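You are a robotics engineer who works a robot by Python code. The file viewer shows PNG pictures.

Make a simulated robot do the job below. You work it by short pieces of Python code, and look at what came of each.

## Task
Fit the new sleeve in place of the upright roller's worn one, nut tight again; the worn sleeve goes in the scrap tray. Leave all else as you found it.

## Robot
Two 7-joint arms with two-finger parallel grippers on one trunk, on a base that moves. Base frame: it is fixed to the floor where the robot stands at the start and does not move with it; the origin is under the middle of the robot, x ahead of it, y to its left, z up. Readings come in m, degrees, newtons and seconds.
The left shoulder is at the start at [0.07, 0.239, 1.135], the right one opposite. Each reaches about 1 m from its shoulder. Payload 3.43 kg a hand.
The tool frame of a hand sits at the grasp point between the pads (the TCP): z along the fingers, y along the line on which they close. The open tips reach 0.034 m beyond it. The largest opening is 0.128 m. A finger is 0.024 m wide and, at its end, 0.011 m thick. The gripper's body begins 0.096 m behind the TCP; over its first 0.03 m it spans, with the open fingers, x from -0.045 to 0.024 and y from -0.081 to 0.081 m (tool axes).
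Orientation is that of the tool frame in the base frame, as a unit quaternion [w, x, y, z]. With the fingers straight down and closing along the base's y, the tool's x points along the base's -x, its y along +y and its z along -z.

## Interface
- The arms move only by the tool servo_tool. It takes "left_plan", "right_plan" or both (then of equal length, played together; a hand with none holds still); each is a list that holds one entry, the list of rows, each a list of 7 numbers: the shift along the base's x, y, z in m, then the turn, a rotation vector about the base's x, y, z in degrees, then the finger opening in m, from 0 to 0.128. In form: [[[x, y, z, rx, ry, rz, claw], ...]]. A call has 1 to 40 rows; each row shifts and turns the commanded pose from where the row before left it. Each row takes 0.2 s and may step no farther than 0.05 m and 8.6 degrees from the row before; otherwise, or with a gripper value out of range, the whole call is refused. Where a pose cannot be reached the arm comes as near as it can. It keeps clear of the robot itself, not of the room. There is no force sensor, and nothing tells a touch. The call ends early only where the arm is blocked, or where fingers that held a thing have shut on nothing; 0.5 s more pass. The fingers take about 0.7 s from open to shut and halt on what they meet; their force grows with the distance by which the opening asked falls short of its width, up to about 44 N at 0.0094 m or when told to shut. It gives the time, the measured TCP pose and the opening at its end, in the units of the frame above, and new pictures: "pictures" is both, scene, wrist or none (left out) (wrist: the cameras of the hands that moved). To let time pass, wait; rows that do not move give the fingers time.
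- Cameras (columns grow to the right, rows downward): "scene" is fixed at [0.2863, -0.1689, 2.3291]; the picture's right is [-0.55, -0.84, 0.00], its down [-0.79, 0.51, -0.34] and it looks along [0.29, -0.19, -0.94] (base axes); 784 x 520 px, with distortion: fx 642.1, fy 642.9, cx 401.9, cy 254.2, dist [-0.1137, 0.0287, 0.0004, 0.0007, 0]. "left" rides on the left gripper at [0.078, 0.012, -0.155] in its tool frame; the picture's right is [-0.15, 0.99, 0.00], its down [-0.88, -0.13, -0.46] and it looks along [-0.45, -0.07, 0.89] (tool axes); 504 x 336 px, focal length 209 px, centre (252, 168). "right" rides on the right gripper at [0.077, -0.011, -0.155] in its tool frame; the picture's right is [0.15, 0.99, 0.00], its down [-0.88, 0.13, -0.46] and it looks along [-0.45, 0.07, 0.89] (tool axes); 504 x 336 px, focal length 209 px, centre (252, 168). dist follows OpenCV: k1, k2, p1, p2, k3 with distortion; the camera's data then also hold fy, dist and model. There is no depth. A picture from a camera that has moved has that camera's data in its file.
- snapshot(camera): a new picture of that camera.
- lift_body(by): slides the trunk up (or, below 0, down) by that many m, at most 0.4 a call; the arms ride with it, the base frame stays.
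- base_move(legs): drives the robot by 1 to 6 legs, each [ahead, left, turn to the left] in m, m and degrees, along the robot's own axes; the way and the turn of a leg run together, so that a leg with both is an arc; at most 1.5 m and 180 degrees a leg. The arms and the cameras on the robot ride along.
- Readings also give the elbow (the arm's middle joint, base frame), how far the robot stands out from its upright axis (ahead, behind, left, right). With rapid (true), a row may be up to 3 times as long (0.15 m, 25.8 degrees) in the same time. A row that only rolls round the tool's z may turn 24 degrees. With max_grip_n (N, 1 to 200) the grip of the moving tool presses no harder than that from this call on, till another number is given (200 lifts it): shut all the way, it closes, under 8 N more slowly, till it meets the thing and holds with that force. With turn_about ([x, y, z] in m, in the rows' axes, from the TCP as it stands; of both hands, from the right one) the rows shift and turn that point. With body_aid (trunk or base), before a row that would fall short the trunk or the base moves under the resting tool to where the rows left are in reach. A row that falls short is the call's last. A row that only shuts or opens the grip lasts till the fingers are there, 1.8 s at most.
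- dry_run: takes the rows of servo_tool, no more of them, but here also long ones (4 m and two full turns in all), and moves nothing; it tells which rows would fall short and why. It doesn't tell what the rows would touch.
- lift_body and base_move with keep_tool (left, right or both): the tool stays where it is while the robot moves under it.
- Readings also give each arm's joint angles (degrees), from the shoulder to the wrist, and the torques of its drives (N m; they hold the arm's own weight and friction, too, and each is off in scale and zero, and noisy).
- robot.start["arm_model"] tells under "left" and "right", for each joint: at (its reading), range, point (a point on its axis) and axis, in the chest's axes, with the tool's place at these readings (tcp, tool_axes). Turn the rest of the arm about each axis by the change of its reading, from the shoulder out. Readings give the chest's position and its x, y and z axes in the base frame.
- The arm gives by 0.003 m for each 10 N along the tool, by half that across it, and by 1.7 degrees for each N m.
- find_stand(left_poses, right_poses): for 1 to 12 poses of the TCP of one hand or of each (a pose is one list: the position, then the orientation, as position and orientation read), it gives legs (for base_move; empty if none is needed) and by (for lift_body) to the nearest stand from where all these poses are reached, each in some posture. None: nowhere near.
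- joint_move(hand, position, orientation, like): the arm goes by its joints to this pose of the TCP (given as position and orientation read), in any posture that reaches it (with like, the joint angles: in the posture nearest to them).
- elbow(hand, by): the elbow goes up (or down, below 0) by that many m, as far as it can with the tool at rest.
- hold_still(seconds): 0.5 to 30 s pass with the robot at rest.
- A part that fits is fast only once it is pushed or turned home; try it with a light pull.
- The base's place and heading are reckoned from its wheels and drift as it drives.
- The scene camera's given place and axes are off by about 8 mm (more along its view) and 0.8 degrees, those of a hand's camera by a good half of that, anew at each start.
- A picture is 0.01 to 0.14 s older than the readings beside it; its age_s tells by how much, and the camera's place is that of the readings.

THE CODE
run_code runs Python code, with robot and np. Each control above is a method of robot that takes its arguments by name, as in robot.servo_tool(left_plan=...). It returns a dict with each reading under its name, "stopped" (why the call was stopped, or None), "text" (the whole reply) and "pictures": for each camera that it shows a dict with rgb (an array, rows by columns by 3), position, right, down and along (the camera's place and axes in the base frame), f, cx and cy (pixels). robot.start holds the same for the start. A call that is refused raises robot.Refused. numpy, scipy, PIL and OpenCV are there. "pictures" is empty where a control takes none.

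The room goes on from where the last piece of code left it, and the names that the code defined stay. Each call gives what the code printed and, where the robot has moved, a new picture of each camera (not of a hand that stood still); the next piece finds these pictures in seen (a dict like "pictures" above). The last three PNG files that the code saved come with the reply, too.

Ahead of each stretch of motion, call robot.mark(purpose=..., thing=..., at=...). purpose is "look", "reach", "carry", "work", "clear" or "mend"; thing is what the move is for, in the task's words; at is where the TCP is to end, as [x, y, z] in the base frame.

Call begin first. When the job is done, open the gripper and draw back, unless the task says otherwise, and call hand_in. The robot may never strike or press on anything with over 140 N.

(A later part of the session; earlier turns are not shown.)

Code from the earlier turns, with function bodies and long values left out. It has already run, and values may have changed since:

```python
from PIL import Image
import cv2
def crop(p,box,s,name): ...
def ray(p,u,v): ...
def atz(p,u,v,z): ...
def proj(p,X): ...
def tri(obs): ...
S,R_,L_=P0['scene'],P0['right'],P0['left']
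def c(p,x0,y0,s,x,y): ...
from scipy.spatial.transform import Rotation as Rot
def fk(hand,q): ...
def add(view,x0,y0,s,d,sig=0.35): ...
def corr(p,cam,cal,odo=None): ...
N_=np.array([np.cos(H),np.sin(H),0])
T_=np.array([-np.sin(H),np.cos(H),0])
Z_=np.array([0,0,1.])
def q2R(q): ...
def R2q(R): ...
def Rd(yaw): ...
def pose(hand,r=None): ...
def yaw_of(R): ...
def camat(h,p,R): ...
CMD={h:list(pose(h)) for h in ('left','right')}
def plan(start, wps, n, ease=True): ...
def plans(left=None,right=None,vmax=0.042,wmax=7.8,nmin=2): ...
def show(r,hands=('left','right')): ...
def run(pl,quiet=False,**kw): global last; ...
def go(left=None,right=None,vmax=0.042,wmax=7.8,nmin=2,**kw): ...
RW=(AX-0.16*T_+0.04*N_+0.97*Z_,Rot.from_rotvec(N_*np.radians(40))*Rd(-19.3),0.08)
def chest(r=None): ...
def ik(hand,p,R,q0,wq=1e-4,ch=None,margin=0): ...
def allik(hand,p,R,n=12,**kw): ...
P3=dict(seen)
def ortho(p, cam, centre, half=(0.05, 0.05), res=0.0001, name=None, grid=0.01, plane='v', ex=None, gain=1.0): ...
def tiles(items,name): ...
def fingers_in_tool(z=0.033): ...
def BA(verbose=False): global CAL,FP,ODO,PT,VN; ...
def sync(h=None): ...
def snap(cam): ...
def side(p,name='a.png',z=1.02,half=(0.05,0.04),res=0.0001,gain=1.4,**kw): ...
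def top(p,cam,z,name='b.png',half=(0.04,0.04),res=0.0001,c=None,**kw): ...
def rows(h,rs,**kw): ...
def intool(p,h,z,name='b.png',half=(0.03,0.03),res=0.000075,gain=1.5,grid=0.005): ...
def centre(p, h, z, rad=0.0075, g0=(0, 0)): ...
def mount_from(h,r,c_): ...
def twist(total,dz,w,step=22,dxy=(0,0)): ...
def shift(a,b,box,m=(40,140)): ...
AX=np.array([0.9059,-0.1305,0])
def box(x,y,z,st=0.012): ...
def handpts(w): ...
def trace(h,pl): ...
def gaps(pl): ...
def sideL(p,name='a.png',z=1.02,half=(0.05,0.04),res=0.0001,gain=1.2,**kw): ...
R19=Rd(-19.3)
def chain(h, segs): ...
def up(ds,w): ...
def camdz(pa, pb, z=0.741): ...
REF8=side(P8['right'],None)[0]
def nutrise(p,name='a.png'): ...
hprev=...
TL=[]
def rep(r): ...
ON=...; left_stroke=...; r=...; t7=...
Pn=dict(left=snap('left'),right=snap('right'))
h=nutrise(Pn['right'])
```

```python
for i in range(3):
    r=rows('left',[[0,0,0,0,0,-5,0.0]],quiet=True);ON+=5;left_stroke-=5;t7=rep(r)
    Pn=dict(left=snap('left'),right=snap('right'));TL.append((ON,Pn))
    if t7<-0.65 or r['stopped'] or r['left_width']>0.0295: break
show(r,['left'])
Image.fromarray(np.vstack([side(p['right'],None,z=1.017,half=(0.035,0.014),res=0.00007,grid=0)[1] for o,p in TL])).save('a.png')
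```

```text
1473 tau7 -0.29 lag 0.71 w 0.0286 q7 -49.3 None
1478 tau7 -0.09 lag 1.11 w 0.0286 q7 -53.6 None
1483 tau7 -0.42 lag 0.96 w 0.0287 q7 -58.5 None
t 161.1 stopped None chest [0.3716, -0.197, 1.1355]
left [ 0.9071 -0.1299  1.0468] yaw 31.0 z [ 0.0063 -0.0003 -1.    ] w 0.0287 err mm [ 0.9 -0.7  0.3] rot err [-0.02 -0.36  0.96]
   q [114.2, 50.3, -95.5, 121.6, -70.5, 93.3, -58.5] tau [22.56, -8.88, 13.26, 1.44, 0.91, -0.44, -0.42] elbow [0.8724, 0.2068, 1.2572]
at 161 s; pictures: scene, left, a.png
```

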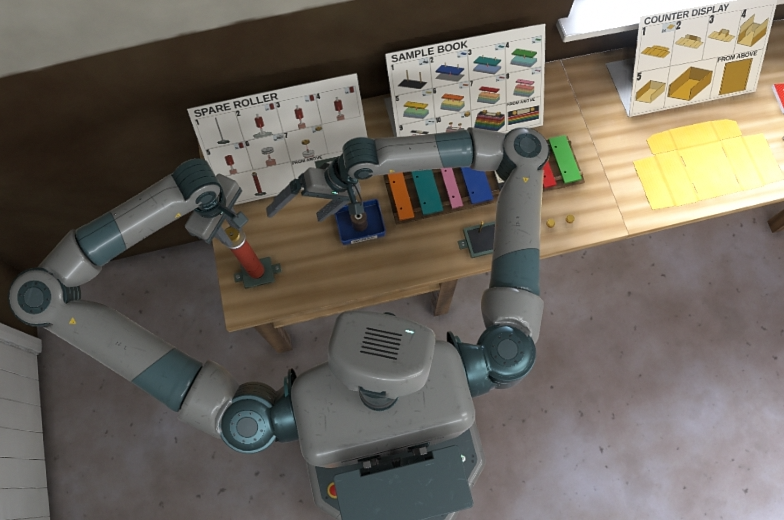

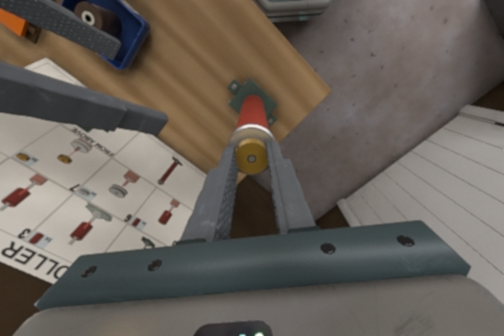

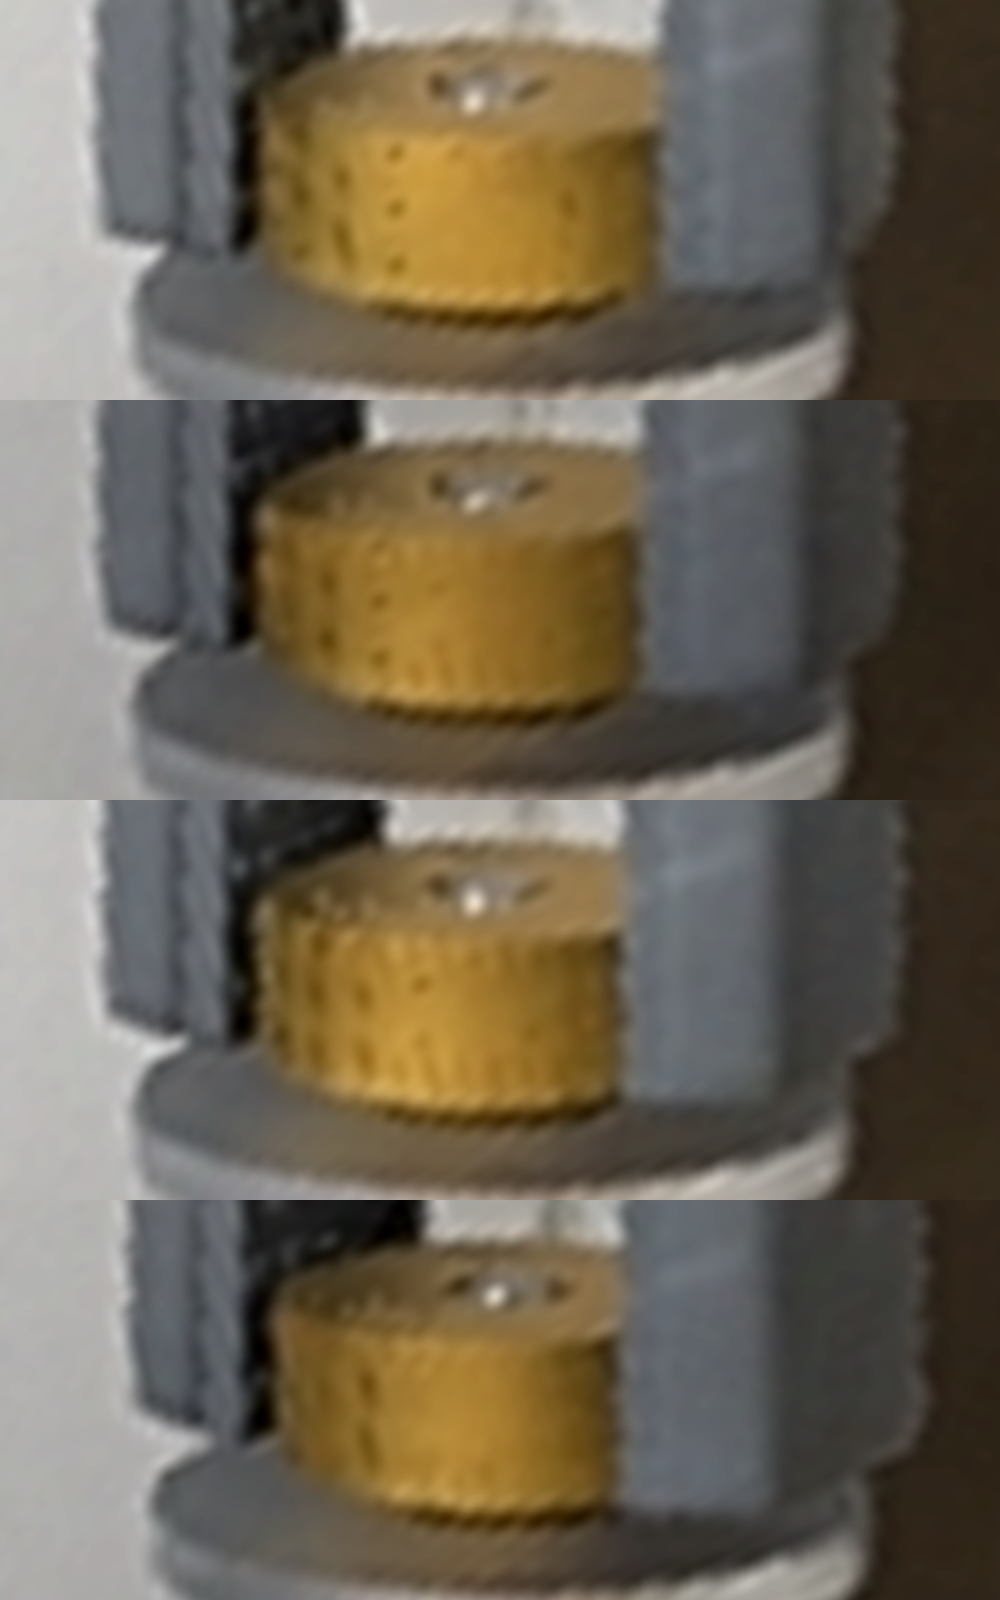

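```python
TL=TL[-1:]
for i in range(3):
    r=rows('left',[[0,0,0,0,0,-7,0.0]],quiet=True);ON+=7;left_stroke-=7;t7=rep(r)
    Pn=dict(left=snap('left'),right=snap('right'));TL.append((ON,Pn));print(centre(Pn['left'],'left',0.0228))
    if t7<-0.75 or r['stopped'] or r['left_width']>0.0297: break
show(r,['left'])
Image.fromarray(np.vstack([side(p['right'],None,z=1.017,half=(0.035,0.014),res=0.00007,grid=0)[1] for o,p in TL])).save('a.png')
```

```text
1490 tau7 -0.52 lag 1.13 w 0.0293 q7 -65.3 None
(array([0.85, 0.19]), np.float64(0.026))
1497 tau7 -0.26 lag 1.02 w 0.0301 q7 -72.3 None
(array([-0.79,  0.12]), np.float64(0.185))
t 162.5 stopped None chest [0.3698, -0.1985, 1.1357]
left [ 0.9046 -0.1297  1.0475] yaw 17.0 z [ 0.0037  0.0026 -1.    ] w 0.0301 err mm [-1.6 -0.5  1. ] rot err [ 0.15 -0.21  1.02]
   q [113.6, 50.2, -94.7, 121.6, -70.5, 93.7, -72.3] tau [21.73, -8.22, 12.69, -2.12, -0.3, -0.09, -0.26] elbow [0.8726, 0.2061, 1.2518]
at 163 s; pictures: scene, left, a.png
```

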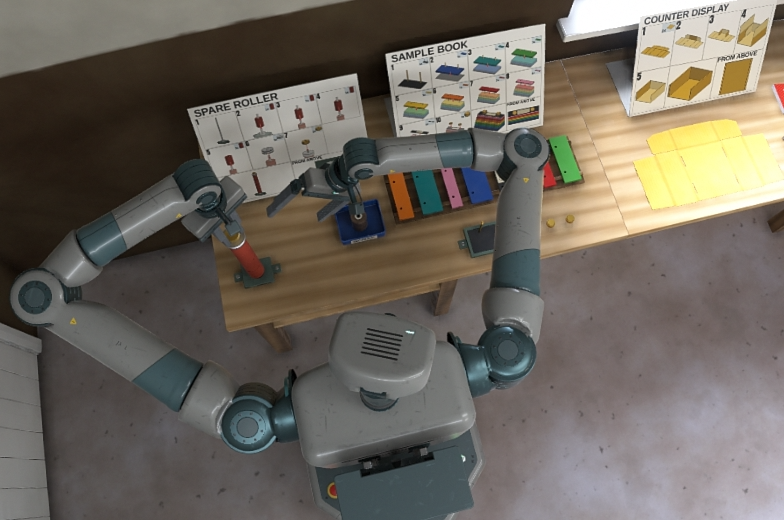

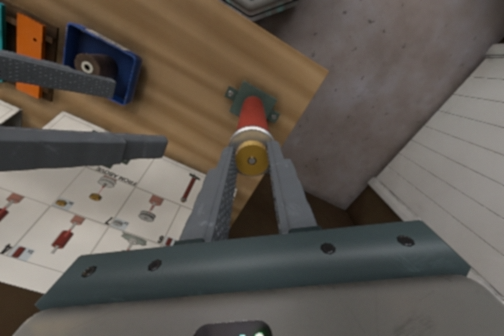

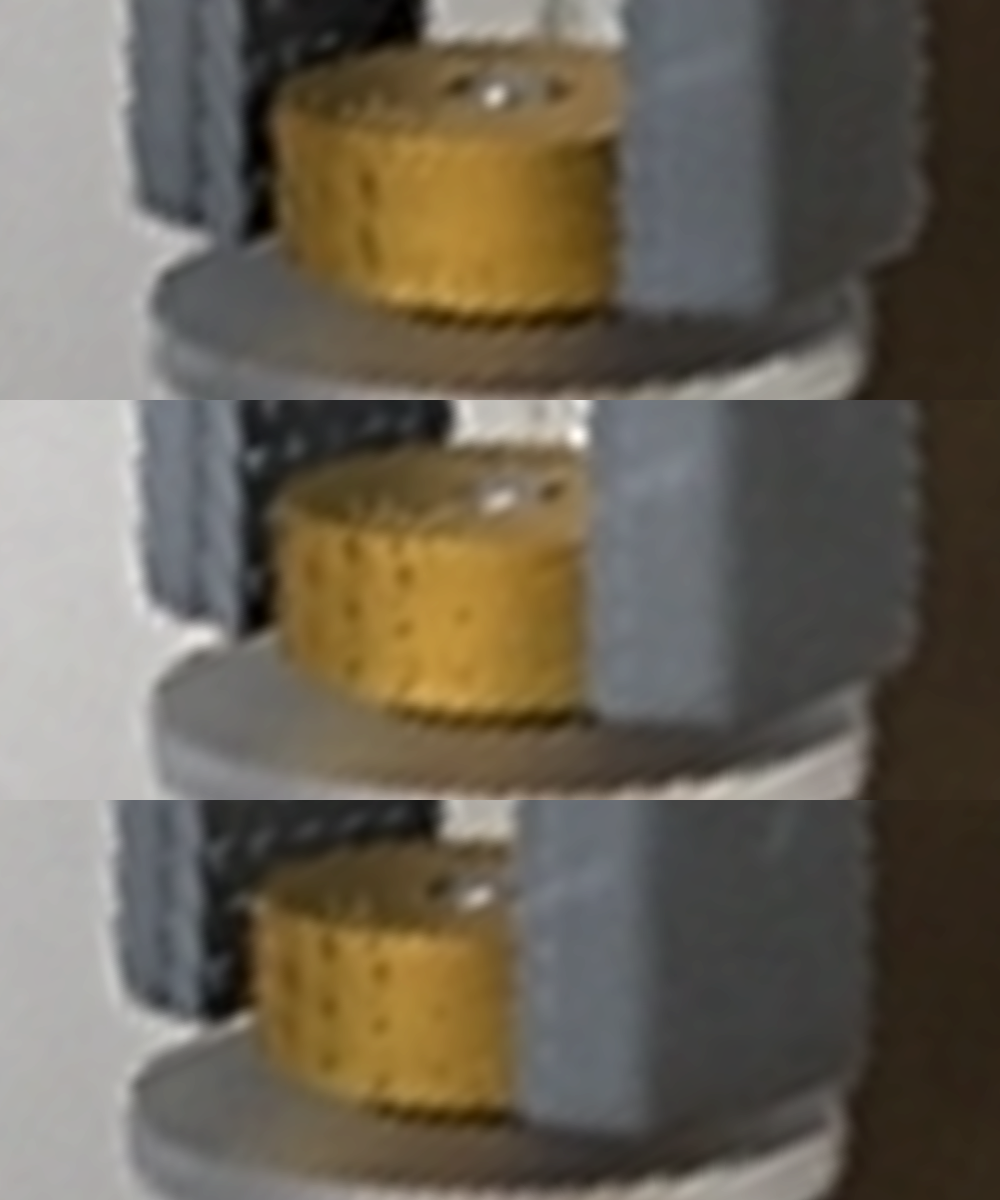

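```python
robot.mark(purpose="work",thing="roller's nut (light pull to check)",at=[0.906,-0.130,1.049])
b0=side(Pn['right'],None)[0]
r=rows('left',up([0.0015,0.0015],0.0))
Pp=dict(left=snap('left'),right=snap('right'));b1=side(Pp['right'],'a.png')[0]
print('washer',shift(b0,b1,(230,570,760,780),(40,40)),'nut',shift(b0,b1,(330,330,490,500),(40,60)))
```

```text
t 163.1 stopped None chest [0.3701, -0.1985, 1.1356]
left [ 0.9046 -0.1297  1.0475] yaw 16.8 z [ 0.0037  0.0026 -1.    ] w 0.0301 err mm [-1.6 -0.5 -2. ] rot err [ 0.15 -0.21  0.8 ]
   q [113.6, 50.2, -94.6, 121.6, -70.5, 93.7, -72.5] tau [24.43, -6.82, 16.12, -2.49, -0.44, -0.16, -0.26] elbow [0.8726, 0.2061, 1.2518]
washer (array([ 0.1, -0.1]), 0.98) nut (array([-0.1,  0.1]), 0.94)
at 163 s; pictures: scene, a.png
```

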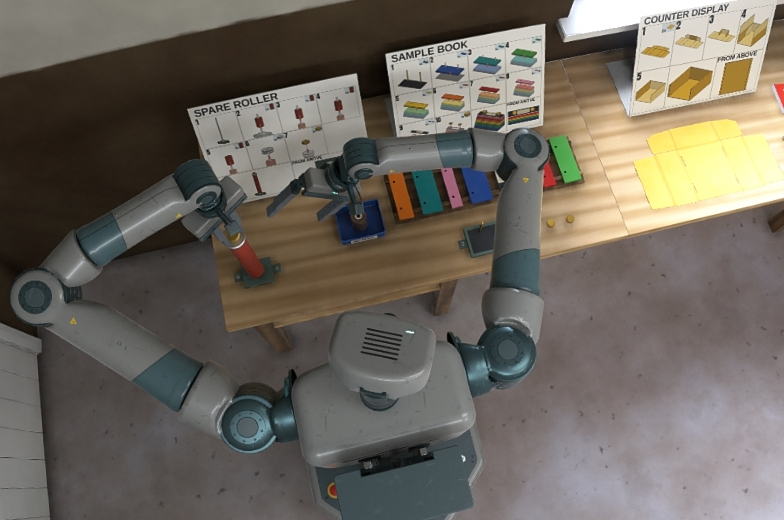

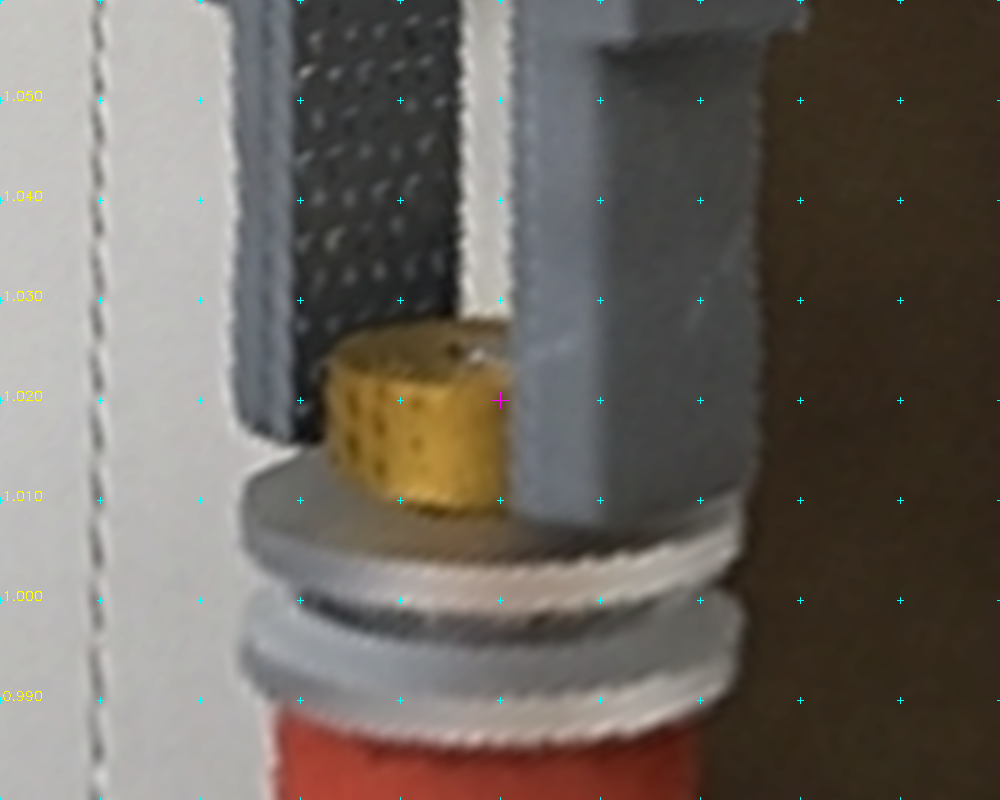

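```python
LE=AX+0.05*T_+1.18*Z_
robot.mark(purpose="clear",thing="roller's nut",at=[float(a) for a in LE])
p0,R0_=CMD['left'][0].copy(),CMD['left'][1]
pl=chain('left',[[[0,0,0,0,0,0,0.06]],([(p0+0.04*Z_,R0_,0.08),(LE,R0_,0.128)],dict(vmax=0.035))])
r=run(pl)
Pf=dict(left=snap('left'),right=snap('right'))
Image.fromarray(np.hstack([side(p['right'],None,z=0.975,half=(0.035,0.06),res=0.0001)[1] for p in (P3,Pf)])).save('a.png')
b0=side(P3['right'],None)[0];b1=side(Pf['right'],None)[0]
print('washer',shift(b0[...,2],b1[...,2],(230,570,760,780),(40,40)),'nut',shift(b0,b1,(330,310,680,530),(40,60)))
```

```text
t 165.5 stopped None chest [0.3696, -0.1982, 1.1356]
left [ 0.9219 -0.083   1.181 ] yaw 16.0 z [ 0.  0. -1.] w 0.1279 err mm [-0.5257  0.31    1.    ] rot err [-0.    0.   -0.02]
   q [127.5, 51.7, -94.0, 109.2, -59.4, 105.8, -83.8] tau [20.6, -12.49, 11.44, -3.59, -0.29, -0.32, 0.11] elbow [0.8367, 0.2272, 1.3113]
washer (array([-1.4, -0.5]), 0.96) nut (array([-1.5, -0.2]), 0.92)
at 165 s; pictures: scene, left, a.png
```

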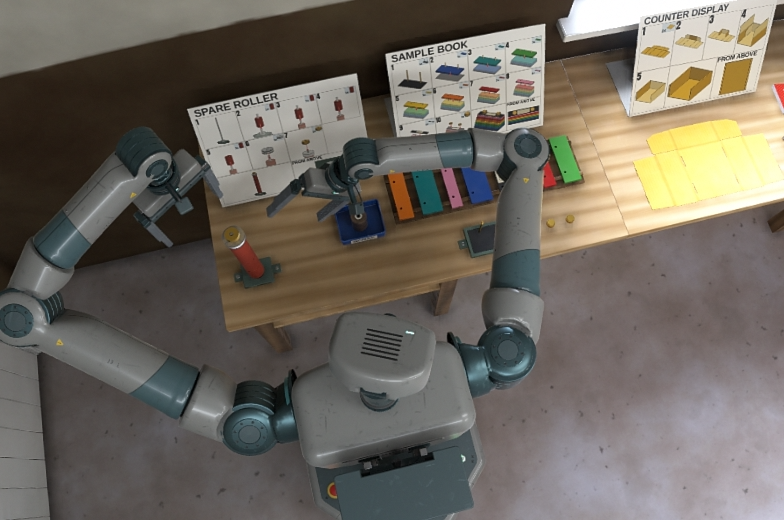

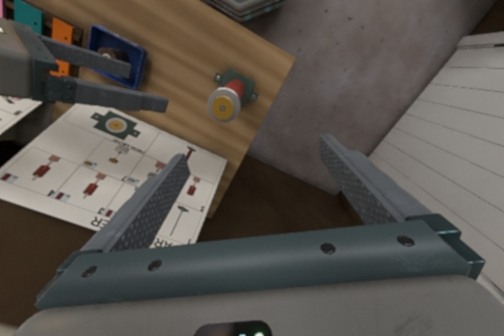

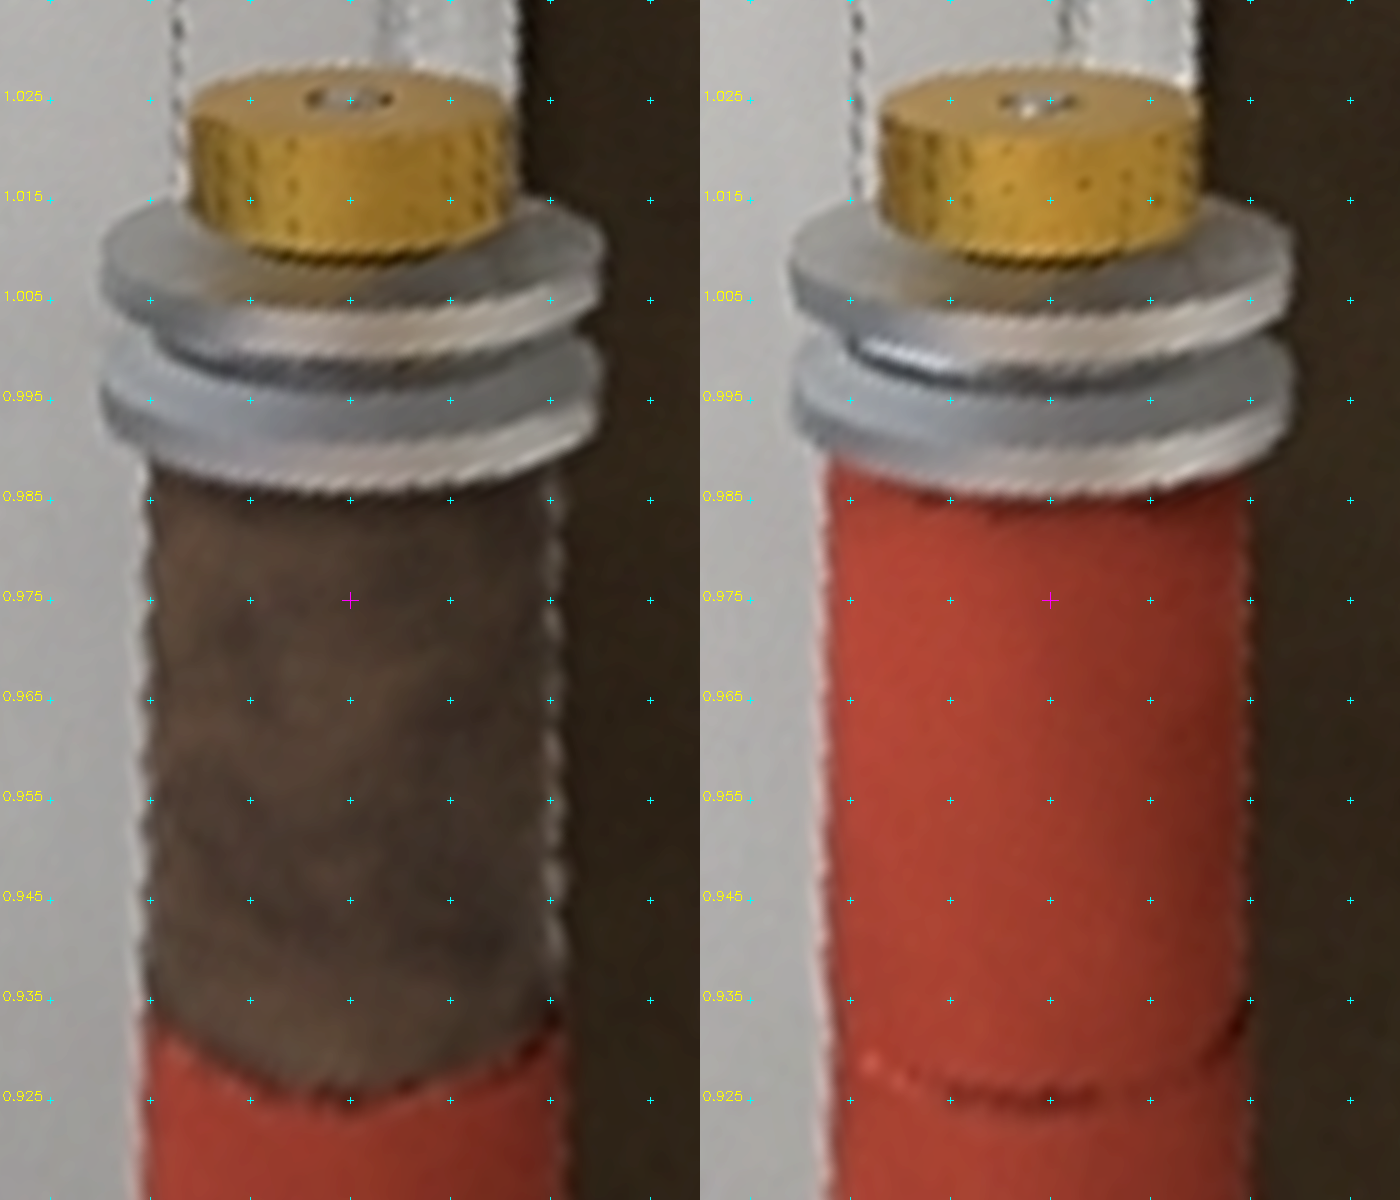

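```python
RE=RW[0]-0.09*T_+0.10*Z_
robot.mark(purpose="clear",thing="upright roller",at=[float(a) for a in RE])
r=go(right=[(RE,Rot.from_rotvec(N_*np.radians(30))*R19,0.128)],vmax=0.035)
sf=snap('scene')
Image.fromarray(np.vstack([cv2.resize(np.ascontiguousarray(p['rgb'][10:340,170:784]),None,fx=2,fy=2,interpolation=cv2.INTER_CUBIC) for p in (S,sf)])).save('a.png')
```

```text
t 167.9 stopped None chest [0.3702, -0.1975, 1.135]
right [ 0.8686 -0.3816  1.0702] yaw -19.7 z [ 0.1678  0.4708 -0.8661] w 0.1262 err mm [ 1.0766 -0.2292  0.2   ] rot err [-0.01  0.02 -0.36]
   q [100.4, 32.8, -80.8, 110.8, -71.5, 71.0, -100.1] tau [24.19, -2.45, 9.79, -2.55, 0.13, -0.59, -0.12] elbow [0.6352, -0.7601, 1.2062]
at 168 s; pictures: scene, right, a.png
```

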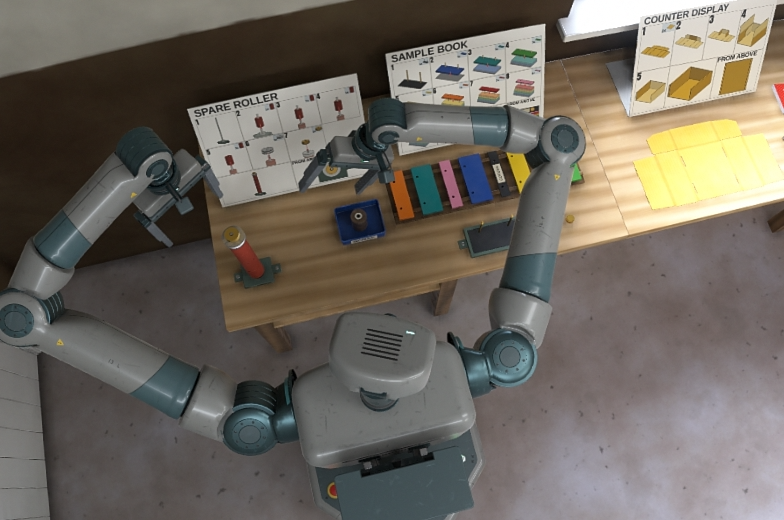

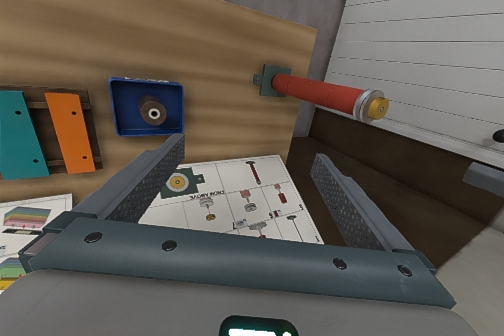

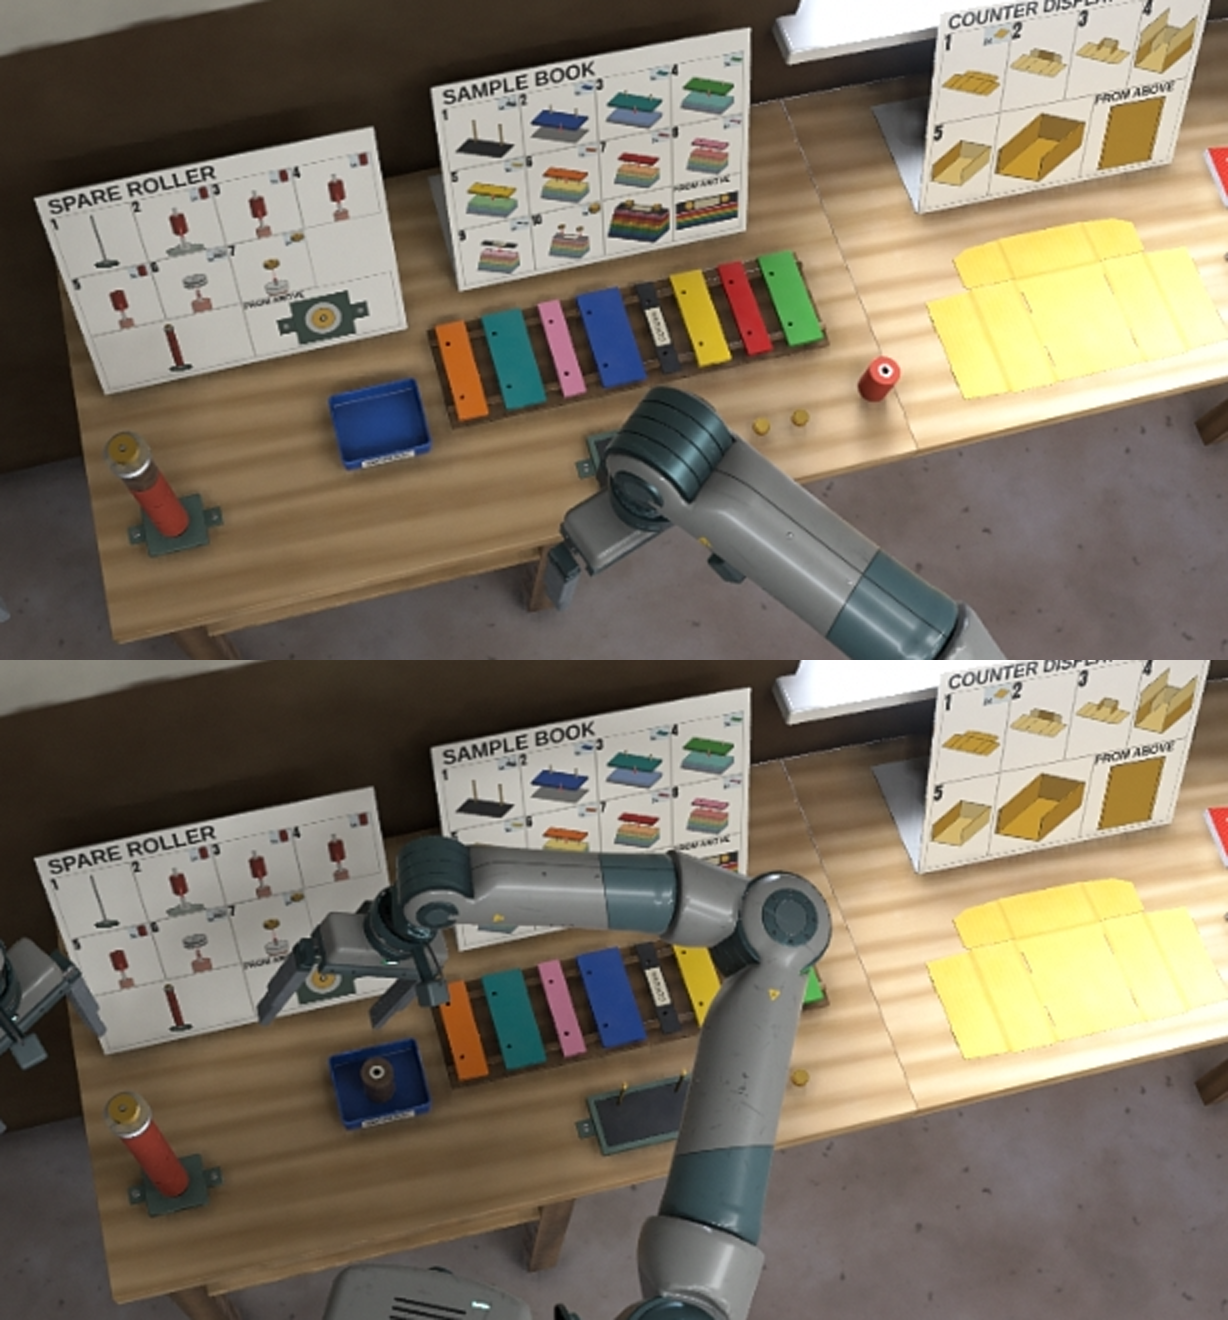

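Request:
hand_in()

```text
Handed in.
```

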